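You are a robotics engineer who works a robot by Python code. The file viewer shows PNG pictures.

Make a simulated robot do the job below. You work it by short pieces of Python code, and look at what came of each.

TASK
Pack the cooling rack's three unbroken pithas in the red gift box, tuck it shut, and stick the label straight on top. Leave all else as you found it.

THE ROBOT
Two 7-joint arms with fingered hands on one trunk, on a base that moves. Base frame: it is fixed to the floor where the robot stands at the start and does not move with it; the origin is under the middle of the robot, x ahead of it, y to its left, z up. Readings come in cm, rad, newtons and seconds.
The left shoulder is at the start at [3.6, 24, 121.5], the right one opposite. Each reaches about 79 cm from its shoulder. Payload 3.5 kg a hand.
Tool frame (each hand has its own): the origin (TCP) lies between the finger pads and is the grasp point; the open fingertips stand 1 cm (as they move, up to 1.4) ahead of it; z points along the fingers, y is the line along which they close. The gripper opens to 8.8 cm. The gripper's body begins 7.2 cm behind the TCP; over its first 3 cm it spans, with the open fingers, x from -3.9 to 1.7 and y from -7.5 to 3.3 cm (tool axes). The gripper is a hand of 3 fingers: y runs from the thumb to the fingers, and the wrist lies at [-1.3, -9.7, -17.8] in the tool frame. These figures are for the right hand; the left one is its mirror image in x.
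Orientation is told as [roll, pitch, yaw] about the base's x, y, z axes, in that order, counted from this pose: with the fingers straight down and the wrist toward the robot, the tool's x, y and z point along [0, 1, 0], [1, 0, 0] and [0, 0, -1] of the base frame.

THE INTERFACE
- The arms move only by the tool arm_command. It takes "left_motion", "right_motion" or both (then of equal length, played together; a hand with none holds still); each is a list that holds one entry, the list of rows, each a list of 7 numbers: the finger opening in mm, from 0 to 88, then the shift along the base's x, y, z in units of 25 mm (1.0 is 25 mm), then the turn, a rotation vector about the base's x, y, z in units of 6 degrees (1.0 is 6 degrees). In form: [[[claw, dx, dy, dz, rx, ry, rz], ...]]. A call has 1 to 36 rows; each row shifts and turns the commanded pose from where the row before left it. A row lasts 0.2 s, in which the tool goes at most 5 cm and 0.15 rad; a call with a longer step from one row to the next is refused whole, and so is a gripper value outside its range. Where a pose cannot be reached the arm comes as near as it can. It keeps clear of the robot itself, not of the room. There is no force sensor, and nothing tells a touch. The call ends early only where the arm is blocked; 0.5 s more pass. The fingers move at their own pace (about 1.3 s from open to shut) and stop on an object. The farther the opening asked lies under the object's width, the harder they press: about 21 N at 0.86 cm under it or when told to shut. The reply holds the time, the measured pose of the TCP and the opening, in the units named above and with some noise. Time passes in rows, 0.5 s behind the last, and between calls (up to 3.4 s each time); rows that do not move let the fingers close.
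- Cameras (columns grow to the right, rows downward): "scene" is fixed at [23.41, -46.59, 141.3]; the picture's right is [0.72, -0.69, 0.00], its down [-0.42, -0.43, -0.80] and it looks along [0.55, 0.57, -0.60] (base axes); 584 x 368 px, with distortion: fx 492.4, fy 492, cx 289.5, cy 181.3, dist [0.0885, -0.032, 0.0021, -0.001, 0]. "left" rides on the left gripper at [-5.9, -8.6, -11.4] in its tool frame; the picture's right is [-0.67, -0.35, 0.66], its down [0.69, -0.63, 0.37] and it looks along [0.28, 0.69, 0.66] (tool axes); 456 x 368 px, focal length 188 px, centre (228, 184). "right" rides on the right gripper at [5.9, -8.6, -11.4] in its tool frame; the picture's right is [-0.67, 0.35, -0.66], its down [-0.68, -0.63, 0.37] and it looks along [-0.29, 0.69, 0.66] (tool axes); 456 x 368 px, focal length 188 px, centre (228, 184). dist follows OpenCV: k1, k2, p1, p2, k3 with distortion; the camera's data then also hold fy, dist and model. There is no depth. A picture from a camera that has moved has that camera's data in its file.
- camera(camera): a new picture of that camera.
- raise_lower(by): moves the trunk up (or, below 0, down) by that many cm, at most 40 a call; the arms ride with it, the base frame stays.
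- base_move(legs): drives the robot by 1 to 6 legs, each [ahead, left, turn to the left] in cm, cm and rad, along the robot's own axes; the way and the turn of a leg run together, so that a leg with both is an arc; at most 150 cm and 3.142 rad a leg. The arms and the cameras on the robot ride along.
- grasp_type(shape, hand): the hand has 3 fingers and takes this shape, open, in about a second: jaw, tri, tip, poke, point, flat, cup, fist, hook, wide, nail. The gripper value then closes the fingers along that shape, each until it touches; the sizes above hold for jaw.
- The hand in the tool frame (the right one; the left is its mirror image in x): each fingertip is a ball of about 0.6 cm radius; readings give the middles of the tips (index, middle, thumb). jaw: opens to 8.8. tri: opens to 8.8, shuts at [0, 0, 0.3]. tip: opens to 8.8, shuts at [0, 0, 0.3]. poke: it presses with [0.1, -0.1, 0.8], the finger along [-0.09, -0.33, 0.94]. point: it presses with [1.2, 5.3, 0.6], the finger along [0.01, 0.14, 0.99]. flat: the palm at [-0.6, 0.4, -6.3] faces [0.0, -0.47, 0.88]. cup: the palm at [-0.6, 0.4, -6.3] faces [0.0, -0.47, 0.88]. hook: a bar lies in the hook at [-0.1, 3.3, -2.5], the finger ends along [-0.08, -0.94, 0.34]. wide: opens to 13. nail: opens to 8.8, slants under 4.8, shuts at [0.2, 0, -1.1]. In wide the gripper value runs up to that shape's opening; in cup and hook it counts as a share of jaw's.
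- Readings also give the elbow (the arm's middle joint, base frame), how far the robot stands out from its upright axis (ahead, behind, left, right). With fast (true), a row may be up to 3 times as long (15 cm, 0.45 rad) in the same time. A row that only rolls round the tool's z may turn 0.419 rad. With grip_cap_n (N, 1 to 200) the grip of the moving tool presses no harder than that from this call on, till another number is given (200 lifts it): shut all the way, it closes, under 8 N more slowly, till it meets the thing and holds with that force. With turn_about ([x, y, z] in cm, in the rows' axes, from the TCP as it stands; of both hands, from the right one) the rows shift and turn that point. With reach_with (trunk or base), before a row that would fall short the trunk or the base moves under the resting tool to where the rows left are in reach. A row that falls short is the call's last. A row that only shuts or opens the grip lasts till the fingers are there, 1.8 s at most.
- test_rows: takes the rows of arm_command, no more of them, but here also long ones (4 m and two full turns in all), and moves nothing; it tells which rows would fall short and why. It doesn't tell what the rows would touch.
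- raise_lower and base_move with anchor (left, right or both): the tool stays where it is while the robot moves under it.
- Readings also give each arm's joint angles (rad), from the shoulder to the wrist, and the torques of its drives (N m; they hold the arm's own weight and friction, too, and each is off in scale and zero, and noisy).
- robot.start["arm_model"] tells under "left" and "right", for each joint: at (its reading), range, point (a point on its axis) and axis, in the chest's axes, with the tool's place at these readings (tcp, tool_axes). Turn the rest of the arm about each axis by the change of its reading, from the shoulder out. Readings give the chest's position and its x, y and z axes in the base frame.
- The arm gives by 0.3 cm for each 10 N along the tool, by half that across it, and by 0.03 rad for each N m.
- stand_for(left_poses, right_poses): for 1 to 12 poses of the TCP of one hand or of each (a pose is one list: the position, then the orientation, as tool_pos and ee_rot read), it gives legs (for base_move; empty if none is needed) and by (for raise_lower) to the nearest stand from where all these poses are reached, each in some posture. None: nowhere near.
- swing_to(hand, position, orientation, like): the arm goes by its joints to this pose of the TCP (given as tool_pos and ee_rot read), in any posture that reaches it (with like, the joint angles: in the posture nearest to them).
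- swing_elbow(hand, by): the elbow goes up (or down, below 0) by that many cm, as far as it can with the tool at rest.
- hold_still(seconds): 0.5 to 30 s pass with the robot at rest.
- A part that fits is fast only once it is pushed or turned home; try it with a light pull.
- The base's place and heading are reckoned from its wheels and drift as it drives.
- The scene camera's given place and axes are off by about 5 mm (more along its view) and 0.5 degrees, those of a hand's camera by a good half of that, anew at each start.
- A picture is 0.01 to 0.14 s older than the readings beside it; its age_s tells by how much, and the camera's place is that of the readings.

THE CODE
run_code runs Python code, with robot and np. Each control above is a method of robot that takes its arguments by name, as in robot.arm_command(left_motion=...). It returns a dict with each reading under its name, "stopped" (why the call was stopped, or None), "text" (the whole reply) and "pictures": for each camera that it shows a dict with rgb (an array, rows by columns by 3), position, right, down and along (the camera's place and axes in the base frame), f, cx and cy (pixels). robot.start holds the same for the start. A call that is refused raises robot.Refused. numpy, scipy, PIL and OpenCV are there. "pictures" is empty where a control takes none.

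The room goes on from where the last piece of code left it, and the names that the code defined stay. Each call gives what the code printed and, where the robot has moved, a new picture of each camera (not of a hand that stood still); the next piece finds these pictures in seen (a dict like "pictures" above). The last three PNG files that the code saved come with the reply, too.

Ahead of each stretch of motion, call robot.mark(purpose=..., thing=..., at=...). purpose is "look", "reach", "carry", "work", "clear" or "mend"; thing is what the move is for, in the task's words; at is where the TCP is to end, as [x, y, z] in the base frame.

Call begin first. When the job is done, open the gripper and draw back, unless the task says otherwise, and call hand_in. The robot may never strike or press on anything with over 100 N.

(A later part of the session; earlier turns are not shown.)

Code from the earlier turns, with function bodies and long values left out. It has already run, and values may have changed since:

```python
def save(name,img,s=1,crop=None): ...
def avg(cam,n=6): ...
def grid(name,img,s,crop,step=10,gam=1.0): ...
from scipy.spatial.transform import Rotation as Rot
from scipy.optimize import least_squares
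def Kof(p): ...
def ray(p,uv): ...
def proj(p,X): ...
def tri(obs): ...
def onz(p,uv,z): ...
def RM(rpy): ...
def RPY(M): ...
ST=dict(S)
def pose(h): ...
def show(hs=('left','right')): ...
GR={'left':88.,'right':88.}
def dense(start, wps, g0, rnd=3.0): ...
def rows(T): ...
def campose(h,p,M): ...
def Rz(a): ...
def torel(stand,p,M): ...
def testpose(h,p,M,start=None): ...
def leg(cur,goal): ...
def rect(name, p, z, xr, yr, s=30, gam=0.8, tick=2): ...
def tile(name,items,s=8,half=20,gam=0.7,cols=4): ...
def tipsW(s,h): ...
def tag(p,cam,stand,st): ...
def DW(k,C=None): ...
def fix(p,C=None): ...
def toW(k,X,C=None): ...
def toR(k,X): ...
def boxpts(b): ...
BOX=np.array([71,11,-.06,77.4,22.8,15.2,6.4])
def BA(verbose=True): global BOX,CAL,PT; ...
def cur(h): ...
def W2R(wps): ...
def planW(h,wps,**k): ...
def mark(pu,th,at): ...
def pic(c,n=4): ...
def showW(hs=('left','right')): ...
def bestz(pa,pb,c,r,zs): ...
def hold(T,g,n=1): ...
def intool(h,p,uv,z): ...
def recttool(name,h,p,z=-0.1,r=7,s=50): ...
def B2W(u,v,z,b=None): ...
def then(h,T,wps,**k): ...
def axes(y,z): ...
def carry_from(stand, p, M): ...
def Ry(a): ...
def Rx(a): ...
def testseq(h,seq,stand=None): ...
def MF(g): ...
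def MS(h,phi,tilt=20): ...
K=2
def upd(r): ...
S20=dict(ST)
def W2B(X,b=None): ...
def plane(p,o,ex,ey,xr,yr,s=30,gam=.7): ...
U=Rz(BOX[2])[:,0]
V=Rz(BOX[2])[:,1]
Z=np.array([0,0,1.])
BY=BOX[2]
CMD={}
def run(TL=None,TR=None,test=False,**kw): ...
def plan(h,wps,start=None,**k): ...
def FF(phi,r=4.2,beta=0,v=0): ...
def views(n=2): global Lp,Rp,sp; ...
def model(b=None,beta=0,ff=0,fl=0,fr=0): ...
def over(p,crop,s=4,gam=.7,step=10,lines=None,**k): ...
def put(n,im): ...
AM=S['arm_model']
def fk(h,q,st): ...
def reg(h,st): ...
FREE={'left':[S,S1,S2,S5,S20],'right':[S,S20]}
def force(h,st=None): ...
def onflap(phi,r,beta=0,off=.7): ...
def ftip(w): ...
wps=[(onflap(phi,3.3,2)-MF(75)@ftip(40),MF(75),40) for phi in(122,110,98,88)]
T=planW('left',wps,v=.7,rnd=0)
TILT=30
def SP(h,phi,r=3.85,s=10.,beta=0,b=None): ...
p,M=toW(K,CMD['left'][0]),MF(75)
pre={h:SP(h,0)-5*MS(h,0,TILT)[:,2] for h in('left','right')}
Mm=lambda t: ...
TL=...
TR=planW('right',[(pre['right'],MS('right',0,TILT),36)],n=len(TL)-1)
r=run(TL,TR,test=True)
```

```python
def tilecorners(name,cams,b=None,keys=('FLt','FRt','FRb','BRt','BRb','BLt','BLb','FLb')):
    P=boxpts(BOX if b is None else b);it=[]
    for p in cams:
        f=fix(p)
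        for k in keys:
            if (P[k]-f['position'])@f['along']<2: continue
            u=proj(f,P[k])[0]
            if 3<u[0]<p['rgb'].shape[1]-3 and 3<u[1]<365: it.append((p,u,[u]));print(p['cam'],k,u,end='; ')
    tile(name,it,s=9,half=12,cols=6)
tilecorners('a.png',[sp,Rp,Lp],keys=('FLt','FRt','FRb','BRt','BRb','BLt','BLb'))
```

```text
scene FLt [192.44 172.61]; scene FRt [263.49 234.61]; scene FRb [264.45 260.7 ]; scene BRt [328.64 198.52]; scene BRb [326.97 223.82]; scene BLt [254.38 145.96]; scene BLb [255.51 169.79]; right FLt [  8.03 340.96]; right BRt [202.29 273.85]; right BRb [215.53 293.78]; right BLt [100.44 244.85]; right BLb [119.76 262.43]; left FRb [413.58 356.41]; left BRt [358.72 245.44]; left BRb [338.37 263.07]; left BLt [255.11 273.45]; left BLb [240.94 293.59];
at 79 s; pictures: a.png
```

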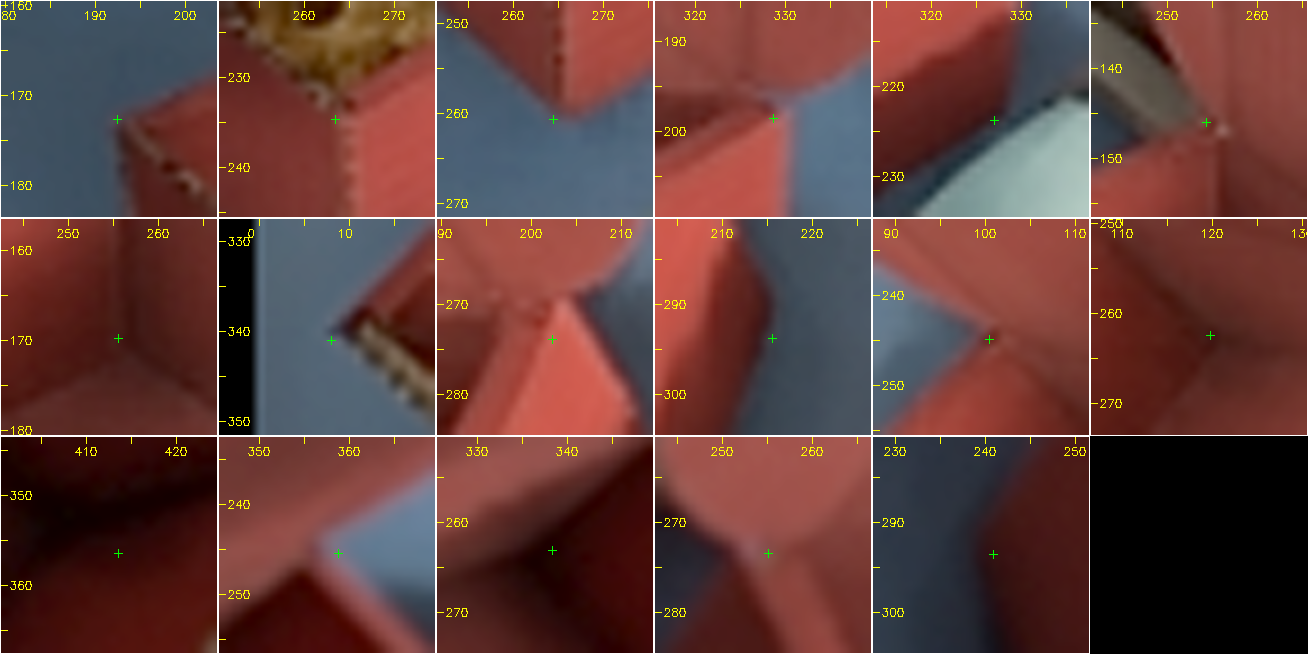

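```python
def fitbox(obs):
    def res(x):
        b=BOX.copy();b[:3]=x;P=boxpts(b);return np.concatenate([proj(fix(p),P[k])[0]-u for p,k,u in obs])
    o=least_squares(res,BOX[:3],loss='soft_l1');print('box',np.round(o.x,4).tolist(),'res',o.fun);b=BOX.copy();b[:3]=o.x;return b
def setbox(b):
    global BOX,BY,U,V
    BOX=b;BY=b[2];U=Rz(BY)[:,0];V=Rz(BY)[:,1]
BOX0=BOX.copy()
setbox(fitbox([(sp,'FLt',(192.5,172.7)),(sp,'FRb',(265.5,260.7)),(sp,'BRt',(330.5,198)),(sp,'BRb',(328.5,223)),(Rp,'FLt',(8,339.5)),(Rp,'BRt',(203.7,269.5)),(Rp,'BRb',(215.5,290.5)),(Rp,'BLt',(99.8,244)),(Lp,'BRt',(356.5,244.7)),(Lp,'BLt',(251.5,273)),(Lp,'BLb',(238.5,292))]))
print(W2B(tri([(fix(Rp),(198,214.5)),(fix(sp),(350.5,153.5))])[0]),W2B(tri([(fix(Lp),(262.5,215)),(fix(sp),(239.5,87))])[0]))
def seq(h,wps,start=None,g0=None):
    st=start or CMD.get(h) or pose(h)
    return [(st[0],Rot.from_matrix(st[1]),GR[h] if g0 is None else g0)]+[(p,Rot.from_matrix(M),g) for p,M,g in W2R(wps)]
def RV(a): return Rot.from_rotvec(-V*np.radians(a)).as_matrix()   # the lid's closing sense
FOLD=[(3,7),(7,14),(12,21),(18,27),(26,32),(35,37),(45,42),(55,47),(65,51),(75,55),(84,58),(92,60)]
def sideplan(h):
    a=planW(h,[(SP(h,0)-.15*U,MS(h,0,TILT),30)],v=1.8)
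    b=[(SP(h,ph,3.75),MS(h,th,TILT),0) for ph,th in FOLD]
    c=[(SP(h,92,3.75,beta=be),RV(be*.6)@MS(h,60,TILT),0) for be in range(5,51,5)]
    return a,b,c
TT={}
for h in('left','right'):
    a,b,c=sideplan(h);TT[h]=a+seq(h,b+c)[1:]
print(len(TT['left']));r=run(TT['left'],TT['right'],test=True)
```

```text
box [72.2419, 11.4628, -0.068] res [ 0.49 -0.42  0.73 -1.21 -1.02 -0.95 -0.71 -0.69  1.15  0.13 -1.36  1.08 -0.1   0.16  0.56  0.03 -0.31 -1.    1.81 -0.19  0.87  1.04]
[  8.23 -15.24  94.09] [ 7.57 15.66 94.91]
27
left hand would fall short: row 24, 25, 26 (row 24: joint 7 at its end (1 is at the shoulder); short by 0.7 cm and 0.035 rad; another posture of the arm reaches the last pose; with reach_with the robot looks for a place from which the rows are in reach)
left fingertips at the last pose, as now bent (base frame): [[71.4, 23.0, 87.3], [71.5, 23.4, 86.0], [68.9, 19.2, 85.6]]
right fingertips at the last pose, as now bent (base frame): [[69.5, -1.3, 87.5], [69.6, -1.6, 86.1], [67.7, 3.0, 85.8]]
at 79 s; pictures: scene
```

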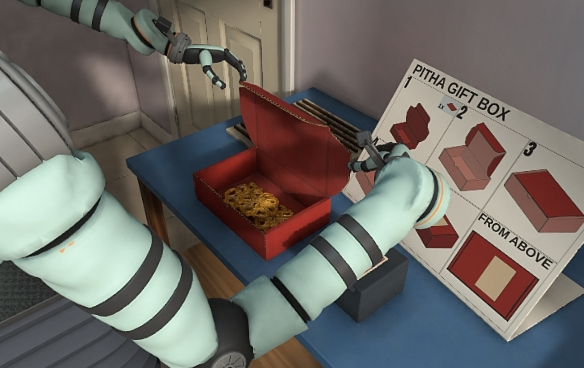

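```python
def ik(h,p,M,q0,elz=None,st=None):
    st=st or ST;rg=np.array(AM[h]['range'])
    def res(q):
        P,A,t,Mm=fk(h,q,st);r=[t-p,20*Rot.from_matrix(Mm@M.T).as_rotvec(),.02*(q-q0)]
        if elz is not None:r.append([.3*(P[3][2]-elz)])
        return np.concatenate(r)
    o=least_squares(res,np.clip(q0,rg[:,0]+1e-3,rg[:,1]-1e-3),bounds=(rg[:,0],rg[:,1]));return o.x,np.linalg.norm(o.fun[:6])
q=np.array(ST['left_joint angles']);p,M=pose('left')
for z in range(115,93,-3):
    q,e=ik('left',p,M,q,z);print(z,q,round(e,2),fk('left',q,ST)[0][3])
for t in TT['left'][::4]+[TT['left'][-1]]:
    q,e=ik('left',t[0],t[1].as_matrix(),q,97);P=fk('left',q,ST)[0];print(q,round(e,2),P[3],P[5])
```

```text
115 [ 0.88  1.19 -1.22  1.65 -0.31  0.19  2.72] 0.0 [ 51.76  61.37 115.  ]
112 [ 0.78  1.15 -1.07  1.63 -0.69  0.24  3.  ] 0.26 [ 50.82  61.41 112.99]
109 [ 0.72  1.12 -0.99  1.61 -0.75  0.28  3.  ] 0.72 [ 50.28  61.26 111.65]
106 [ 0.66  1.08 -0.9   1.59 -0.83  0.34  3.  ] 1.2 [ 49.67  60.99 110.15]
103 [ 0.6   1.03 -0.79  1.56 -0.94  0.41  3.  ] 1.72 [ 48.98  60.51 108.39]
100 [ 0.53  0.95 -0.65  1.52 -1.1   0.53  3.  ] 2.35 [ 48.08  59.51 105.96]
97 [ 0.4   0.22  0.25  1.61 -2.49  1.5   3.  ] 0.18 [45.12 43.86 94.52]
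94 [ 0.42  0.11  0.36  1.63 -2.63  1.61  2.9 ] 0.01 [45.29 40.88 94.21]
[ 0.39  0.22  0.25  1.62 -2.49  1.49  3.  ] 0.18 [45.04 44.   94.51] [ 72.43  45.63 103.03]
[ 0.37  0.1   0.22  1.61 -2.56  1.42  3.  ] 0.18 [43.98 40.61 93.61] [ 71.86  41.4  100.55]
[ 0.22 -0.4   0.43  1.87 -2.86  1.17  3.  ] 2.34 [36.71 27.5  93.76] [63.67 36.57 97.75]
[-0.03 -0.4   0.21  1.85 -2.51  0.62  3.  ] 7.17 [30.64 27.76 93.3 ] [58.89 32.97 92.91]
[-0.05 -0.4  -0.24  1.96 -0.53 -0.9   1.81] 0.02 [30.01 26.64 93.8 ] [ 57.55  21.9  100.49]
[-0.27 -0.4  -0.28  1.91 -0.99 -0.43  2.05] 0.06 [24.76 26.93 94.46] [53.11 22.23 94.54]
[-0.3  -0.25 -0.34  1.79 -1.79 -0.43  3.  ] 1.18 [23.43 31.11 93.31] [50.52 22.57 89.  ]
[-0.26 -0.11 -0.43  1.78 -1.63 -0.57  3.  ] 3.54 [24.12 34.93 92.34] [49.97 23.1  88.19]
at 79 s; pictures: none, as the robot has not moved
```

```python
def sideplan(h,k=.36):
    a=planW(h,[(SP(h,0)-.15*U,MS(h,0,TILT),30)],v=1.8)
    b=[(SP(h,ph,3.75),MS(h,th,TILT),0) for ph,th in FOLD]
    c=[(SP(h,92,3.75,beta=be),RV(be*k)@MS(h,60,TILT),0) for be in range(5,51,5)]
    return a,b,c
SPL={h:sideplan(h) for h in('left','right')}
TT={h:SPL[h][0]+seq(h,SPL[h][1]+SPL[h][2])[1:] for h in SPL}
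r=run(TT['left'],TT['right'],test=True)
if 'every row' in r['text']:
    mark('reach','side flaps of the gift box',SP('left',0))
    run(*[hold(hold(SPL[h][0],30),0) for h in('left','right')],grip_cap_n=20);showW()
    for h in SPL: print(W2B(cur(h)[0]),W2B(toW(K,CMD[h][0])),ST[h+'_fingertips'],force(h)[0])
views();put('a.png',over(sp,(170,40,400,270),ff=60));put('b.png',over(Rp,(0,100,300,368),s=3,ff=60));put('c.png',over(Lp,(156,100,456,368),s=3,ff=60))
```

```text
every row is in reach
left fingertips at the last pose, as now bent (base frame): [[71.6, 23.0, 87.0], [71.4, 23.4, 85.7], [68.8, 19.2, 85.8]]
right fingertips at the last pose, as now bent (base frame): [[69.7, -1.3, 87.2], [69.5, -1.6, 85.8], [67.6, 3.0, 86.0]]
left [80.94 25.04 92.67] [-1.05  0.01 -0.07] w 0.01 elb [53.28, 59.35, 113.21] q [0.895, 1.084, -1.265, 1.653, -0.209, 0.051, 2.658]
right [78.7  -3.47 92.72] [ 1.05 -0.   -0.07] w 0.0 elb [39.23, -15.72, 94.35] q [0.372, 0.215, 0.127, 1.593, 1.463, -1.337, 0.677]
[ 7.76 14.14 92.67] [ 7.6  14.35 92.7 ] [[-0.69, 0.12, 0.28], [0.92, 0.19, 0.25], [0.06, -0.83, 0.23]] [-0.29  4.25  1.28]
[  7.46 -14.46  92.72] [  7.6  -14.35  92.7 ] [[0.36, 0.4, 0.32], [-0.82, 0.51, 0.24], [0.03, -0.51, 0.29]] [-0.85 -4.23 -0.95]
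at 84 s; pictures: scene, right, left, a.png, b.png, c.png
```

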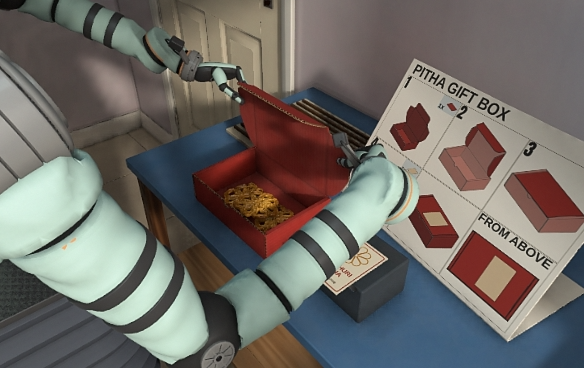

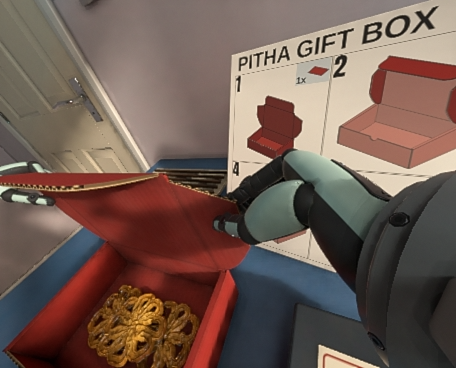

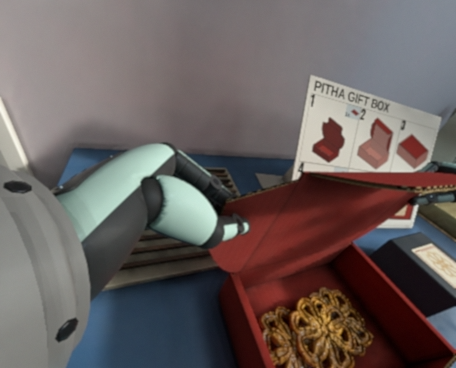

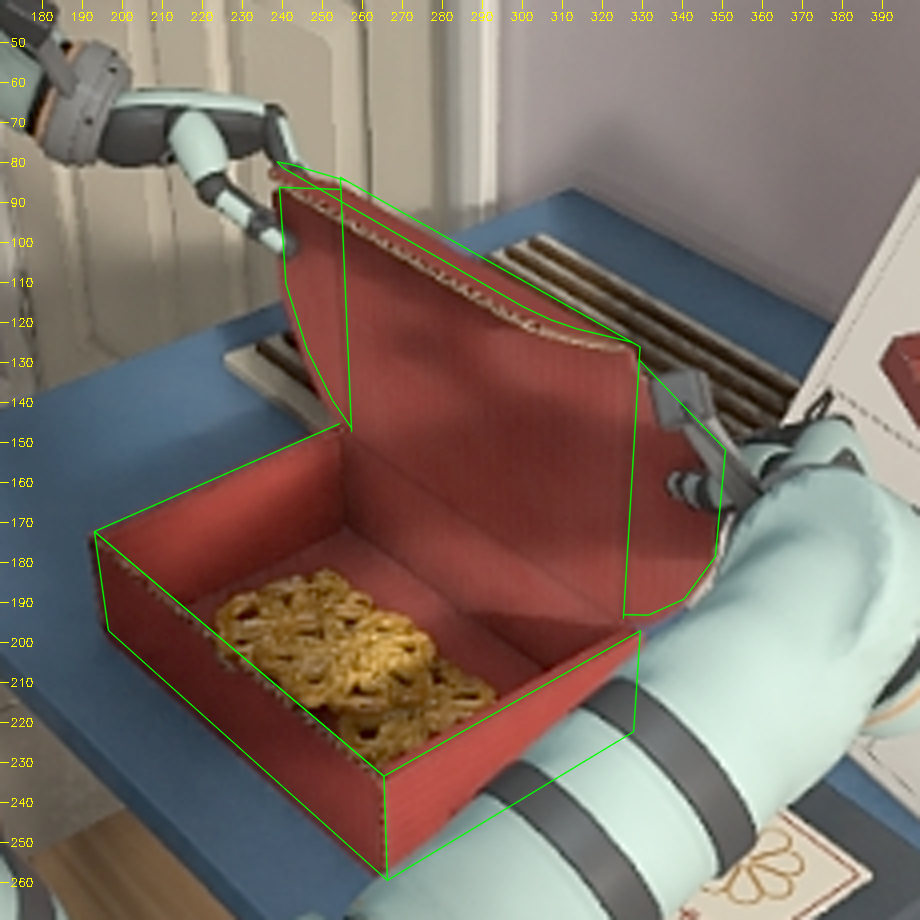

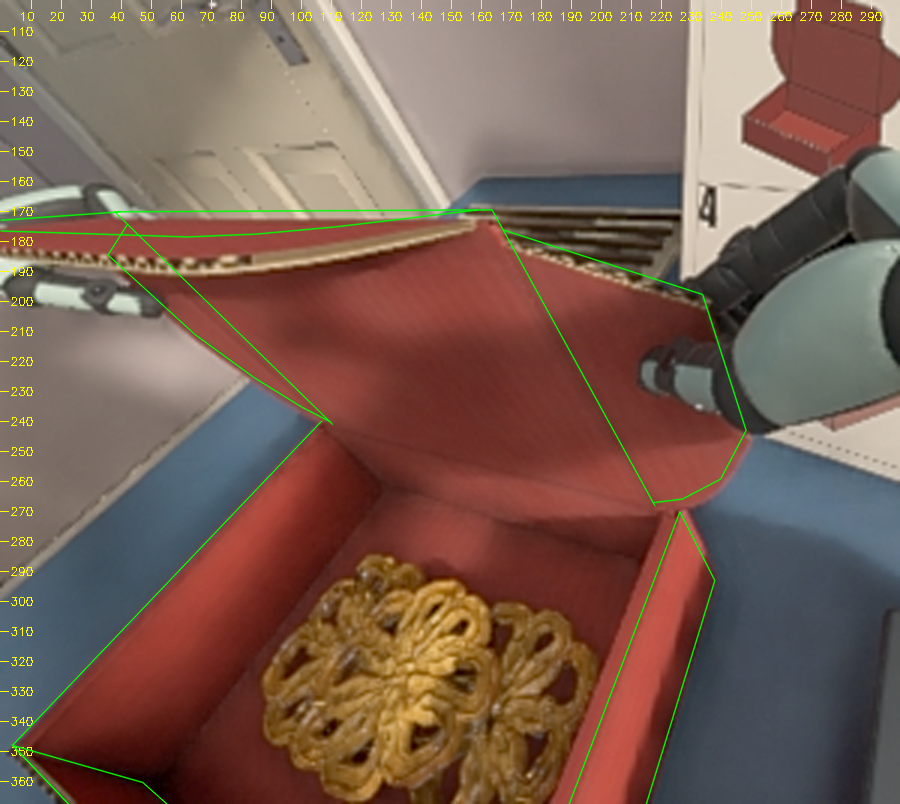

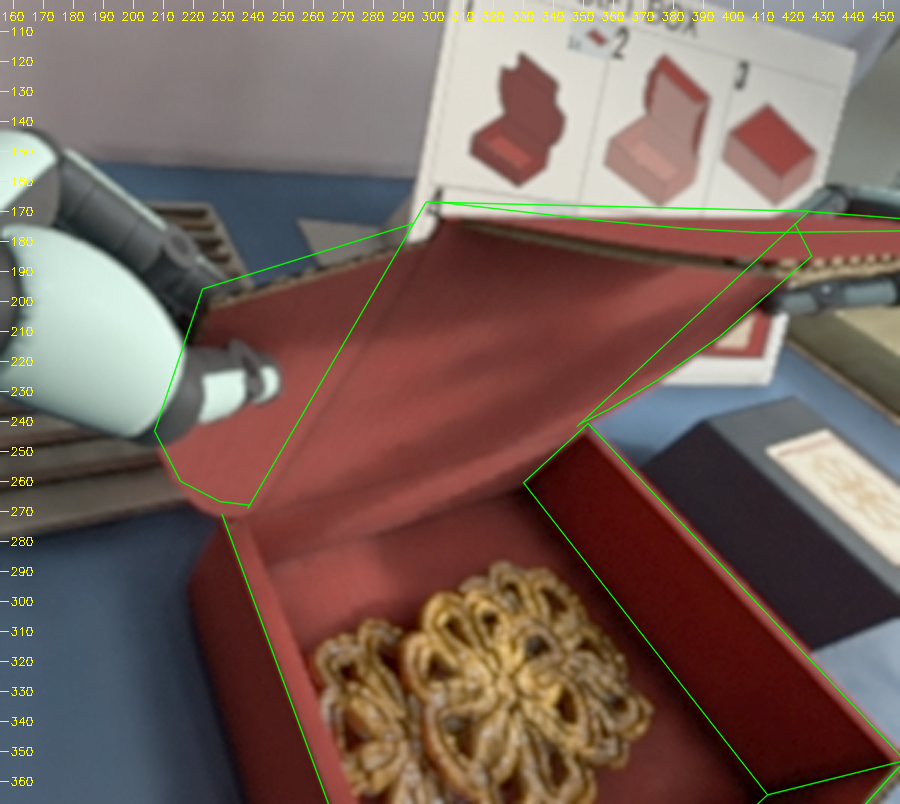

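```python
def rep():
    for h in('left','right'): print(h,'at',W2B(cur(h)[0]),'cmd',W2B(toW(K,CMD[h][0])) if h in CMD else None,'tips',ST[h+'_fingertips'],'F',force(h)[0],'q',ST[h+'_joint angles'],'elb',ST[h+'_elbow'])
def look3(**k):
    views();put('a.png',over(sp,(150,40,400,290),**k));put('b.png',over(Rp,(0,80,340,368),s=3,**k));put('c.png',over(Lp,(116,80,456,368),s=3,**k))
mark('work','side flaps of the gift box',SP('left',45))
run(*[seq(h,SPL[h][1][:7]) for h in('left','right')]);rep()
look3(ff=66,fl=45,fr=45)
```

```text
left at [ 5.16 13.55 92.73] cmd [ 5.1  13.15 92.7 ] tips [[-0.56, 0.23, 0.32], [1.07, 0.28, 0.09], [0.03, -0.64, 0.26]] F [ 0.39 -7.6  -2.05] q [0.337, 0.654, -0.695, 2.046, 0.066, -1.185, 2.604] elb [43.54, 54.1, 97.88]
right at [  4.8  -13.61  92.96] cmd [  5.1  -13.15  92.7 ] tips [[0.44, 0.39, 0.35], [-0.5, 0.73, 0.32], [-0.05, -0.34, 0.18]] F [-2.99  7.39  1.19] q [0.068, 0.007, -0.136, 2.025, 0.243, -1.0, 1.534] elb [30.14, -8.76, 91.12]
at 86 s; pictures: scene, right, left, a.png, b.png, c.png
```

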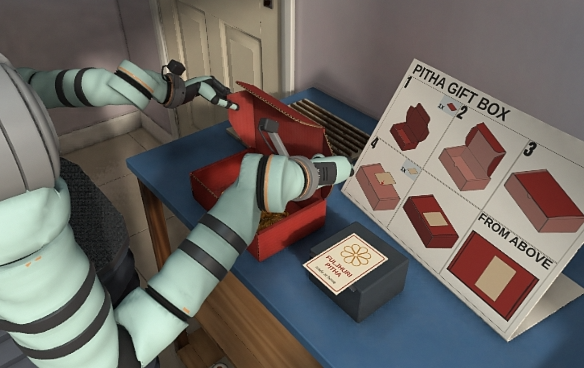

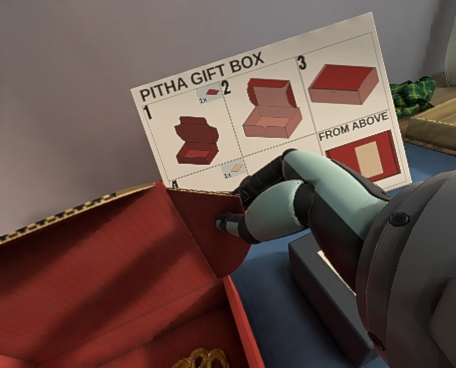

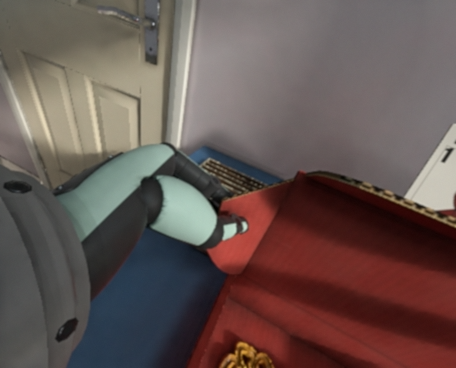

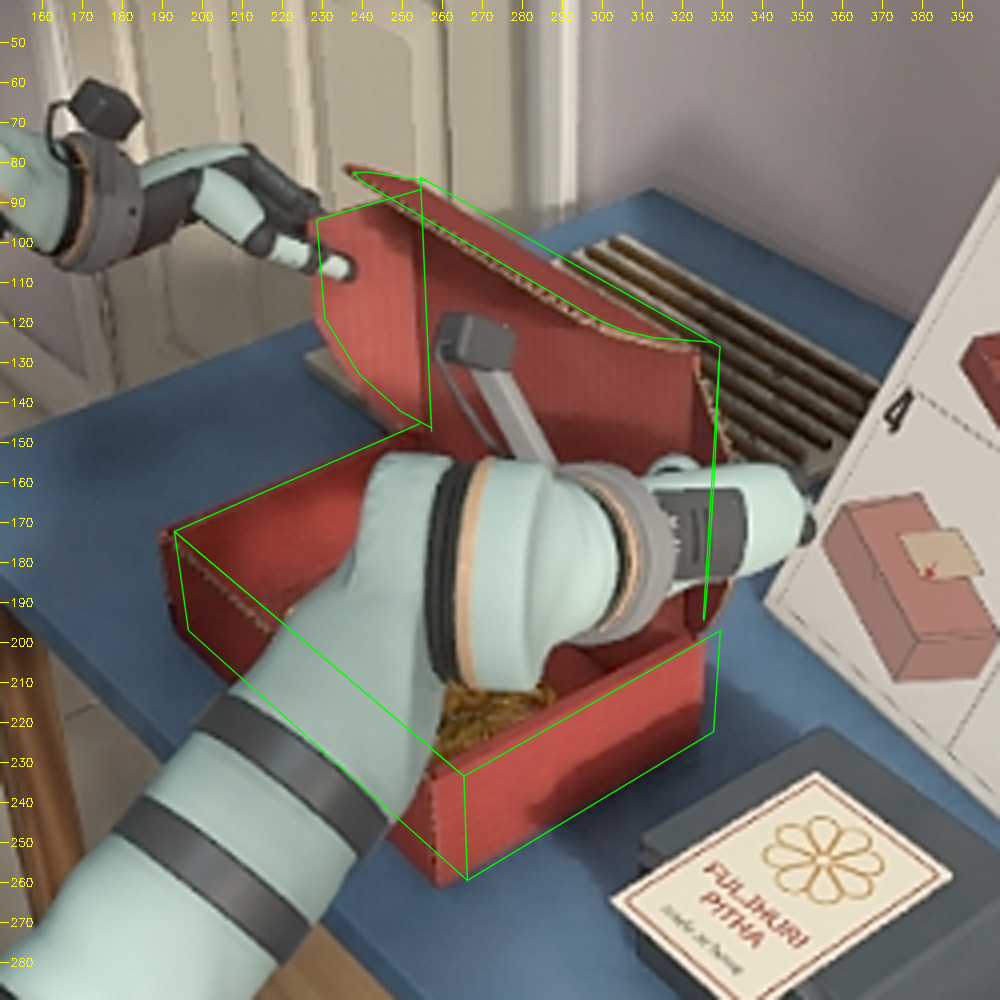

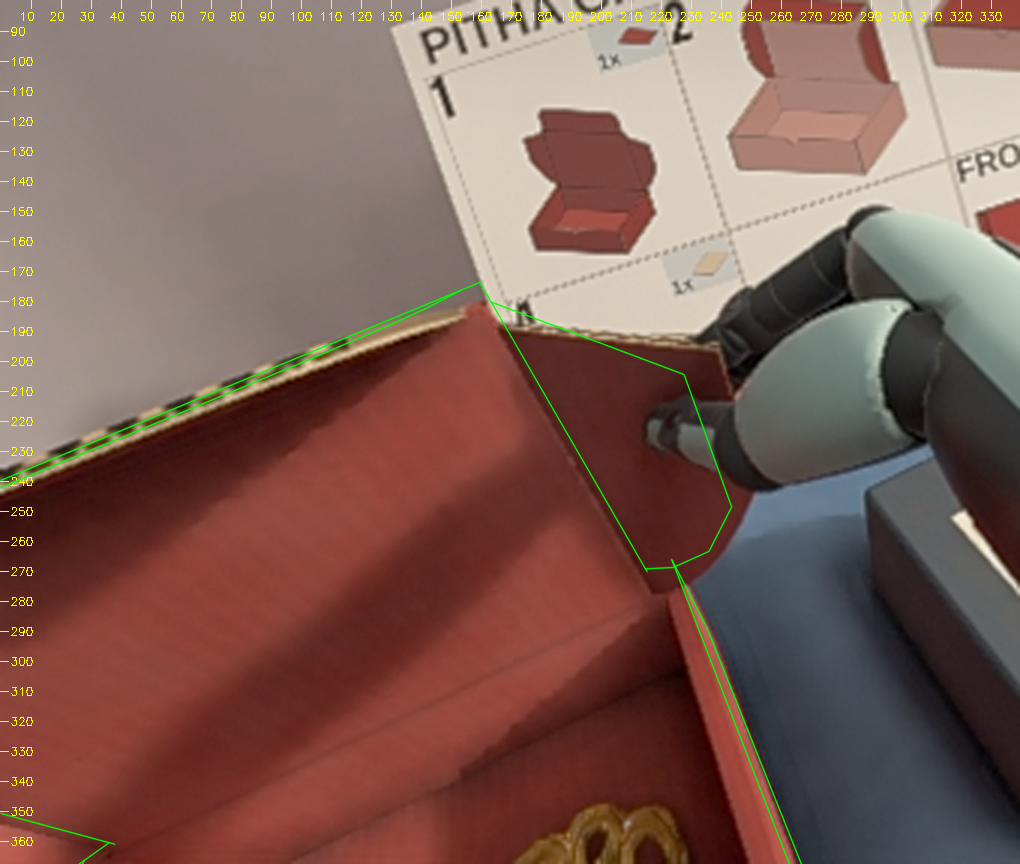

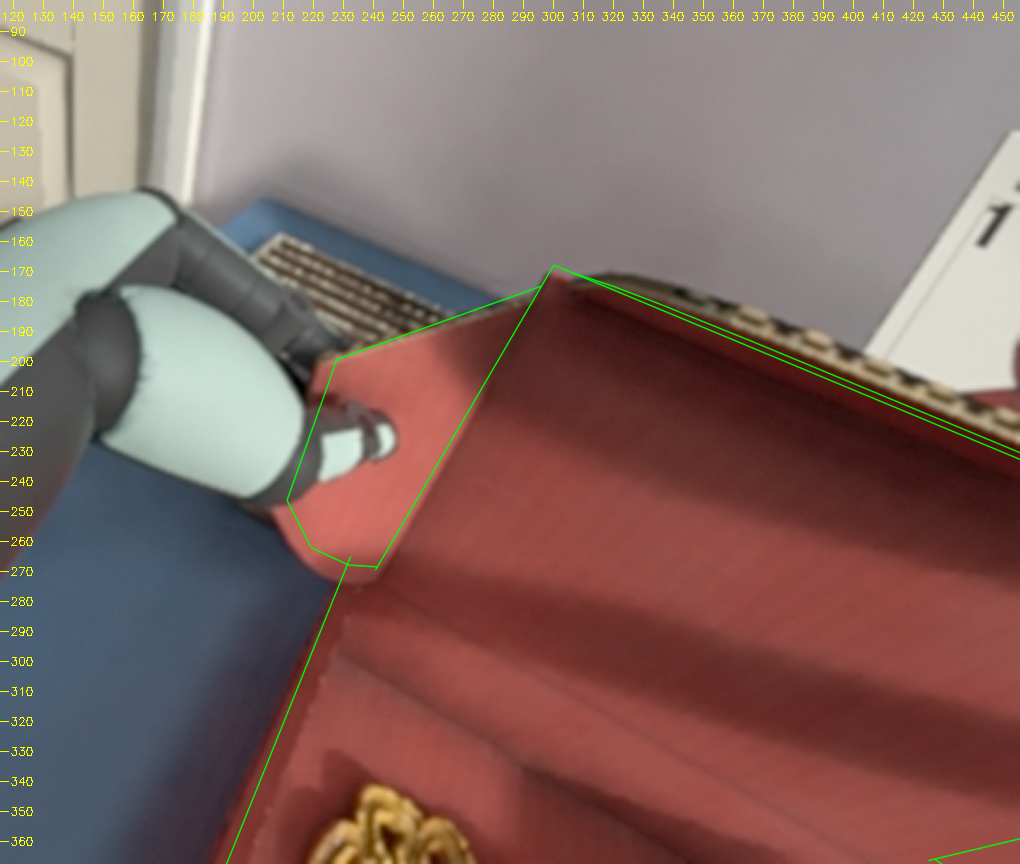

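```python
mark('work','side flaps of the gift box',SP('left',92))
FOLD2=[(54,47),(63,51),(72,55),(81,58),(89,60),(95,61)]
T2={h:seq(h,[(SP(h,ph,3.75),MS(h,th,TILT),0) for ph,th in FOLD2]) for h in SPL}
r=run(T2['left'],T2['right'],test=True)
if 'every row' in r['text']:
    run(T2['left'],T2['right']);rep()
look3(ff=66,fl=90,fr=90)
```

```text
every row is in reach
left fingertips at the last pose, as now bent (base frame): [[76.8, 20.6, 93.0], [76.1, 21.2, 91.6], [76.0, 20.0, 92.6]]
right fingertips at the last pose, as now bent (base frame): [[75.4, 0.2, 93.0], [75.0, -0.3, 92.3], [74.6, 0.8, 92.7]]
left at [ 3.97 10.71 92.75] cmd [ 4.01 10.17 92.7 ] tips [[-0.61, 0.49, 0.46], [0.7, 0.33, 0.36], [-0.28, -0.74, 0.21]] F [ -1.15 -17.48  -1.42] q [0.237, 0.209, -0.637, 1.979, -0.232, -1.55, 2.663] elb [39.59, 42.19, 92.26]
right at [  3.82 -10.94  92.9 ] cmd [  4.01 -10.17  92.7 ] tips [[0.61, 0.72, 0.37], [-0.9, 0.57, 0.35], [0.28, -0.5, 0.22]] F [-0.2  16.72  0.95] q [0.199, 0.19, -0.578, 1.997, -0.248, -1.452, 2.555] elb [33.64, -13.11, 92.04]
at 88 s; pictures: scene, right, left, a.png, b.png, c.png
```

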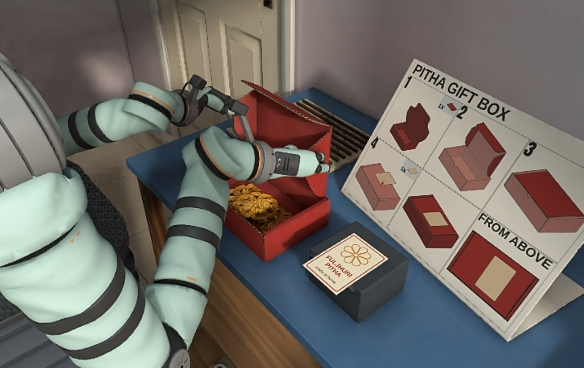

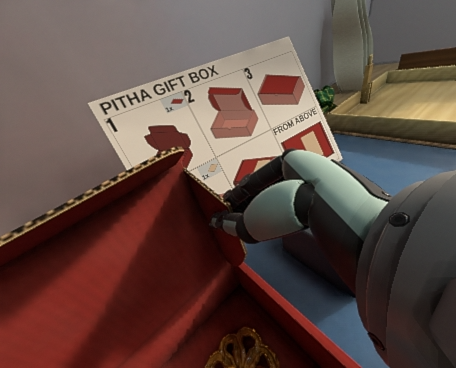

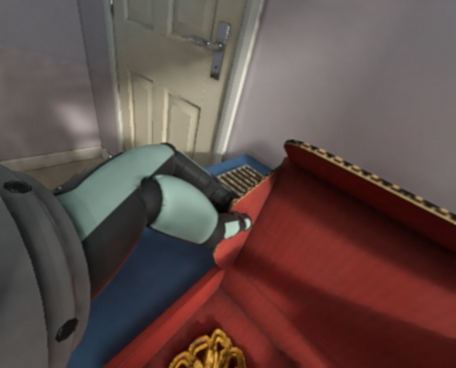

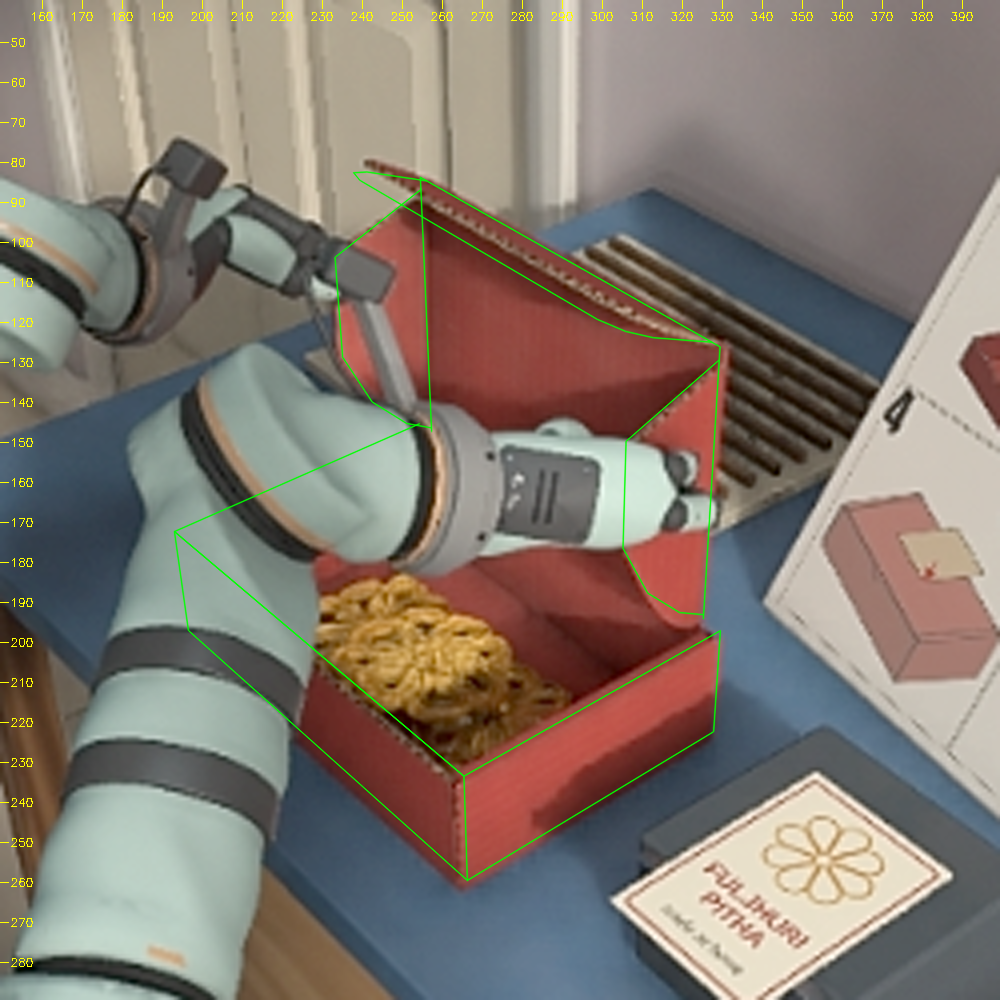

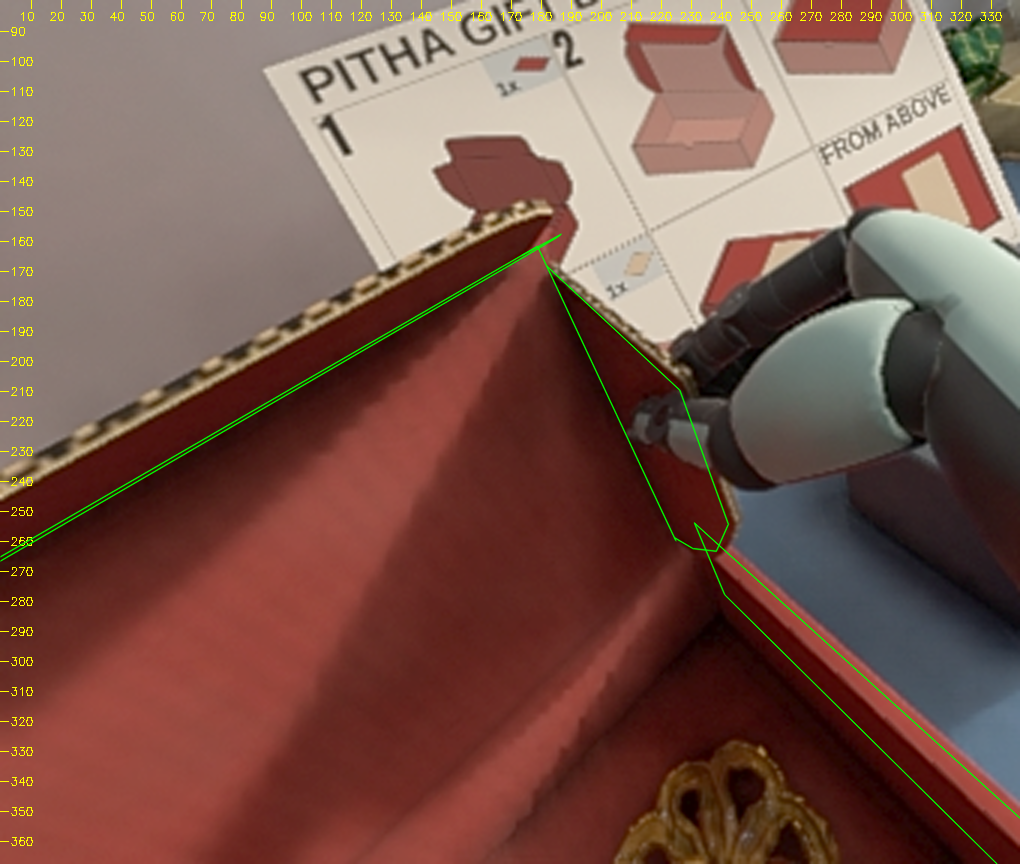

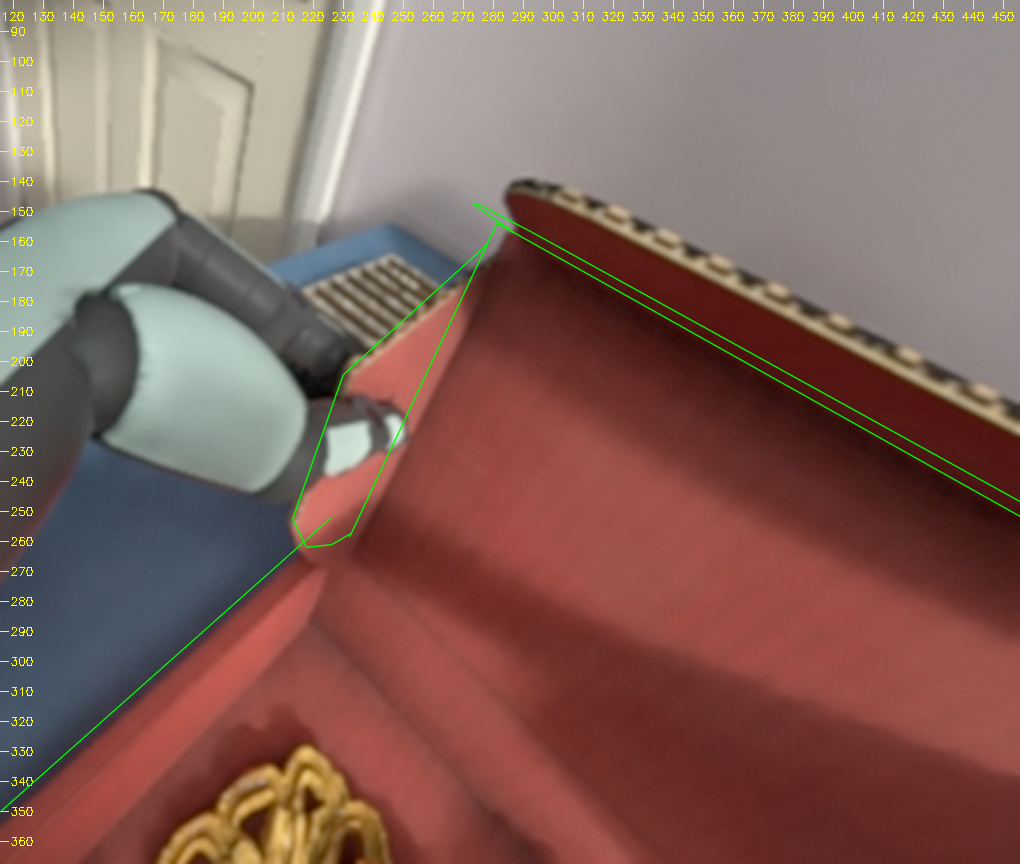

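```python
for h in('left','right'):
    F,d,m=force(h);P,A,tcp,M=fk(h,ST[h+'_joint angles'],ST)
    J=np.array([np.r_[np.cross(A[i],(tcp-P[i])/100),A[i]] for i in range(7)]);w=1/np.array([.8,.8,.5,.5,.2,.15,.1])
    print(h,'wrench',np.linalg.lstsq(J*w[:,None],d*w,rcond=None)[0],'d',d,'tips',W2B(toW(K,tipsW(ST,h))),'wrist',W2B(toW(K,P[5])))
grid('a.png',Rp['rgb'],7,(160,170,310,310),gam=.55);grid('b.png',Lp['rgb'],7,(150,170,300,310),gam=.55)
tilecorners('c.png',[sp],keys=('FRt','FRb','BRt','BRb'))
```

```text
left wrench [  1.98 -25.18  -3.21   0.74  -0.38   1.59] d [ 2.49 -7.94 -7.65  0.25  1.91  2.79 -0.16] tips [[ 4.83 10.81 93.05]
 [ 4.09 11.03 91.97]
 [ 3.91  9.9  92.88]] wrist [-14.8    9.53 100.72]
right wrench [-1.3  14.68  1.77  0.27  0.21  0.45] d [ 1.63 -6.2  -6.46  2.08  2.21  2.78 -0.06] tips [[  4.71 -11.28  93.25]
 [  3.96 -11.52  91.95]
 [  3.88 -10.34  93.03]] wrist [-15.    -9.72 100.85]
scene FRt [265.36 233.42]; scene FRb [266.23 259.49]; scene BRt [329.48 197.05]; scene BRb [327.79 222.31];
at 88 s; pictures: a.png, b.png, c.png
```

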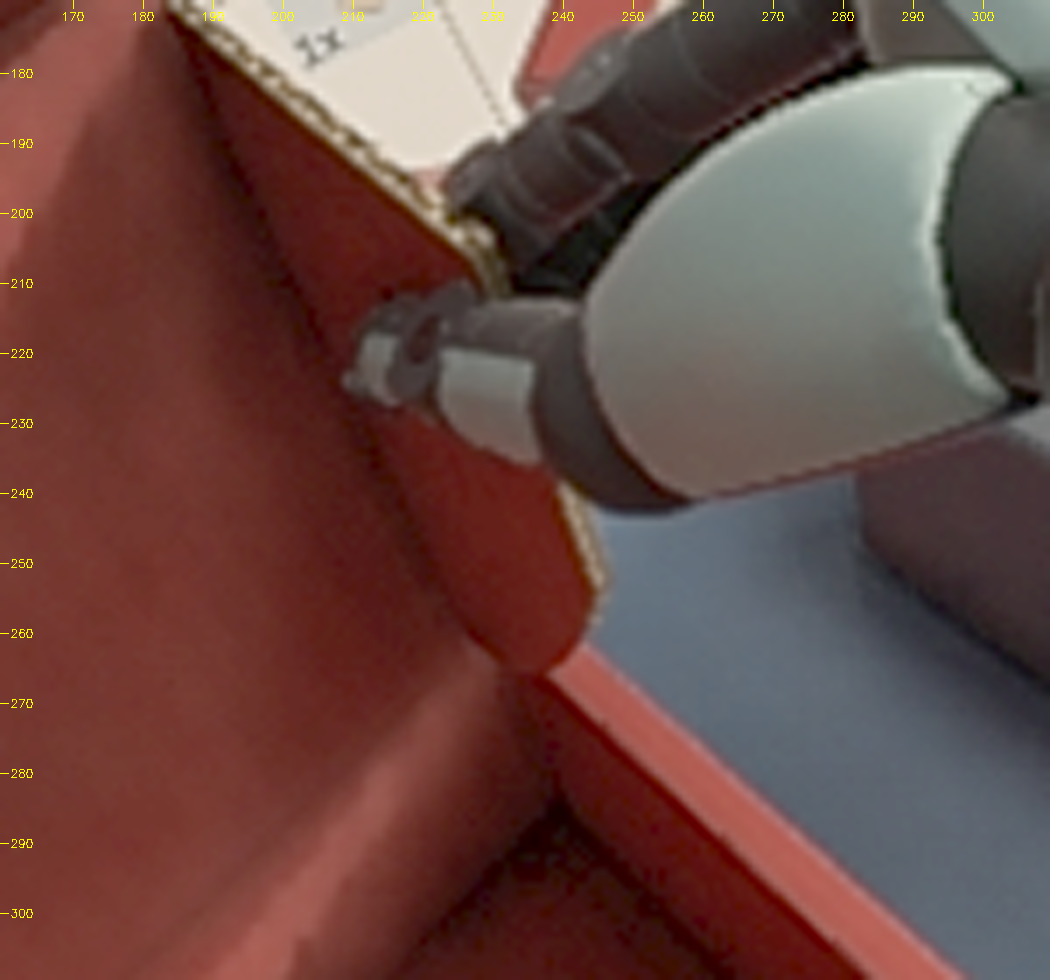

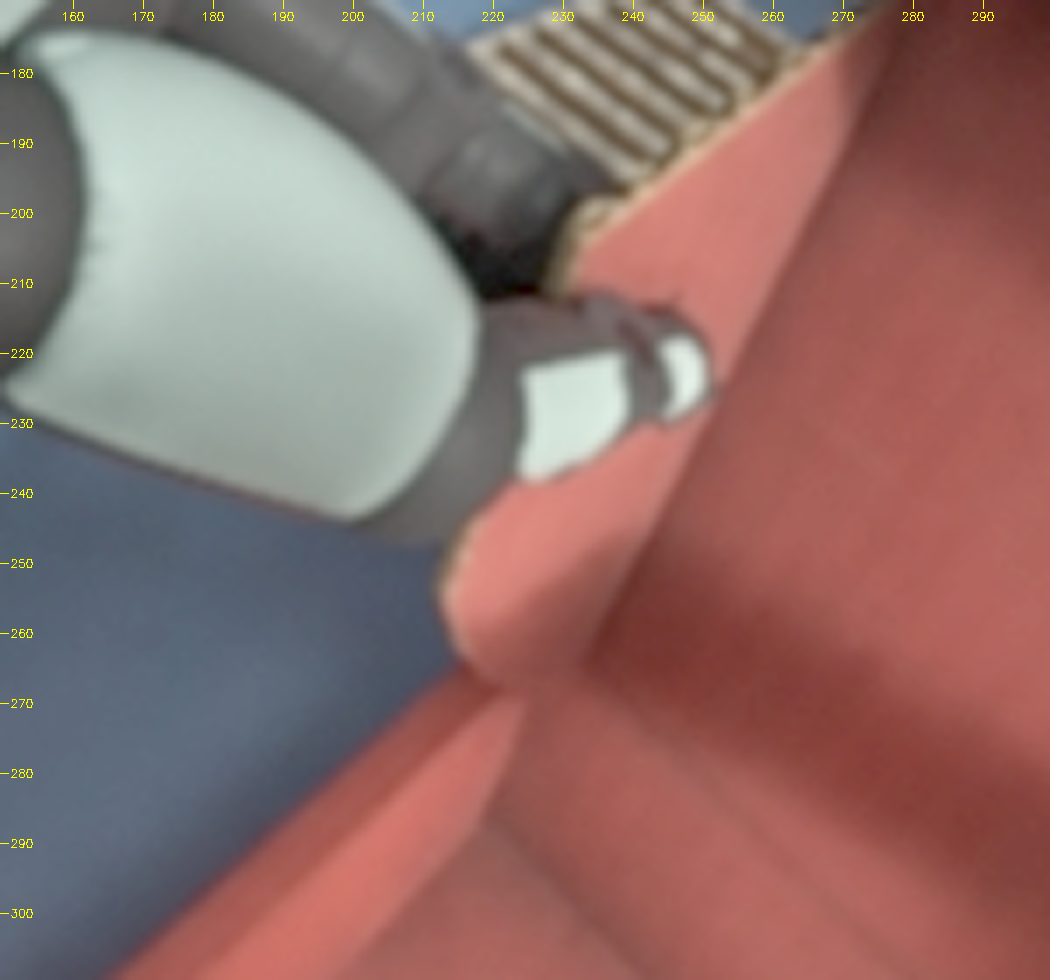

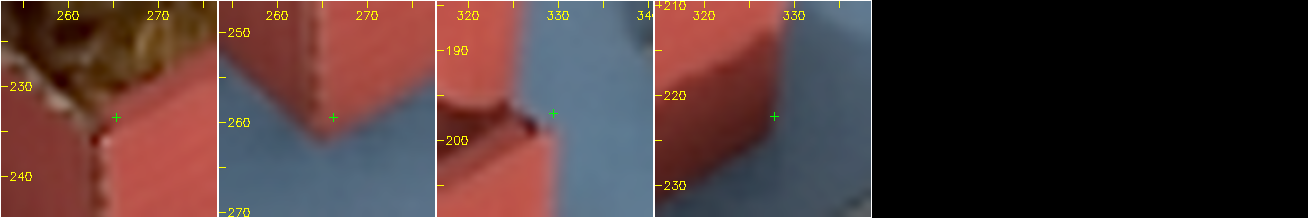

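```python
b=fitbox([(sp,'FRb',(265,262.3)),(sp,'BRt',(329.5,199.3)),(sp,'BRb',(327.5,224.5)),(sp,'FRt',(263.7,236))]);print(W2B(np.r_[b[:2],0]))
HG=B2W(7.27,0,82.7)
C0={h:toW(K,CMD[h][0]) for h in SPL}
def swing(h,be,th=67,k=.36): return (HG+RV(be)@(C0[h]-HG),RV(be*k)@MS(h,th,TILT),0)
SW={h:[swing(h,2,64),swing(h,6)]+[swing(h,be) for be in range(11,52,5)] for h in SPL}
r=run(*[seq(h,SW[h]) for h in('left','right')],test=True)
if 'every row' in r['text']:
    mark('work','lid of the gift box',SW['left'][6][0])
    run(*[seq(h,SW[h][:7]) for h in('left','right')],grip_cap_n=16);rep()
BX=BOX.copy();BX[:2]=B2W(-.48,-.15,0)[:2]
look3(b=BX,ff=64,fl=92,fr=92,beta=29)
```

```text
box [71.7742, 11.0843, -0.0774] res [-0.02 -0.28 -0.34  0.19 -0.03  0.31  0.35 -0.09]
[-0.44 -0.41  0.  ]
left hand would fall short: row 11 (row 11: joint 7 at its end (1 is at the shoulder); short by 0.8 cm and 0.035 rad; another posture of the arm reaches the last pose; with reach_with the robot looks for a place from which the rows are in reach)
left fingertips at the last pose, as now bent (base frame): [[70.4, 21.4, 87.0], [70.1, 21.5, 85.9], [69.6, 20.4, 86.6]]
right fingertips at the last pose, as now bent (base frame): [[68.8, 0.4, 87.1], [68.4, 0.2, 85.7], [68.2, 1.4, 86.8]]
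at 88 s; pictures: scene, a.png, b.png, c.png
```

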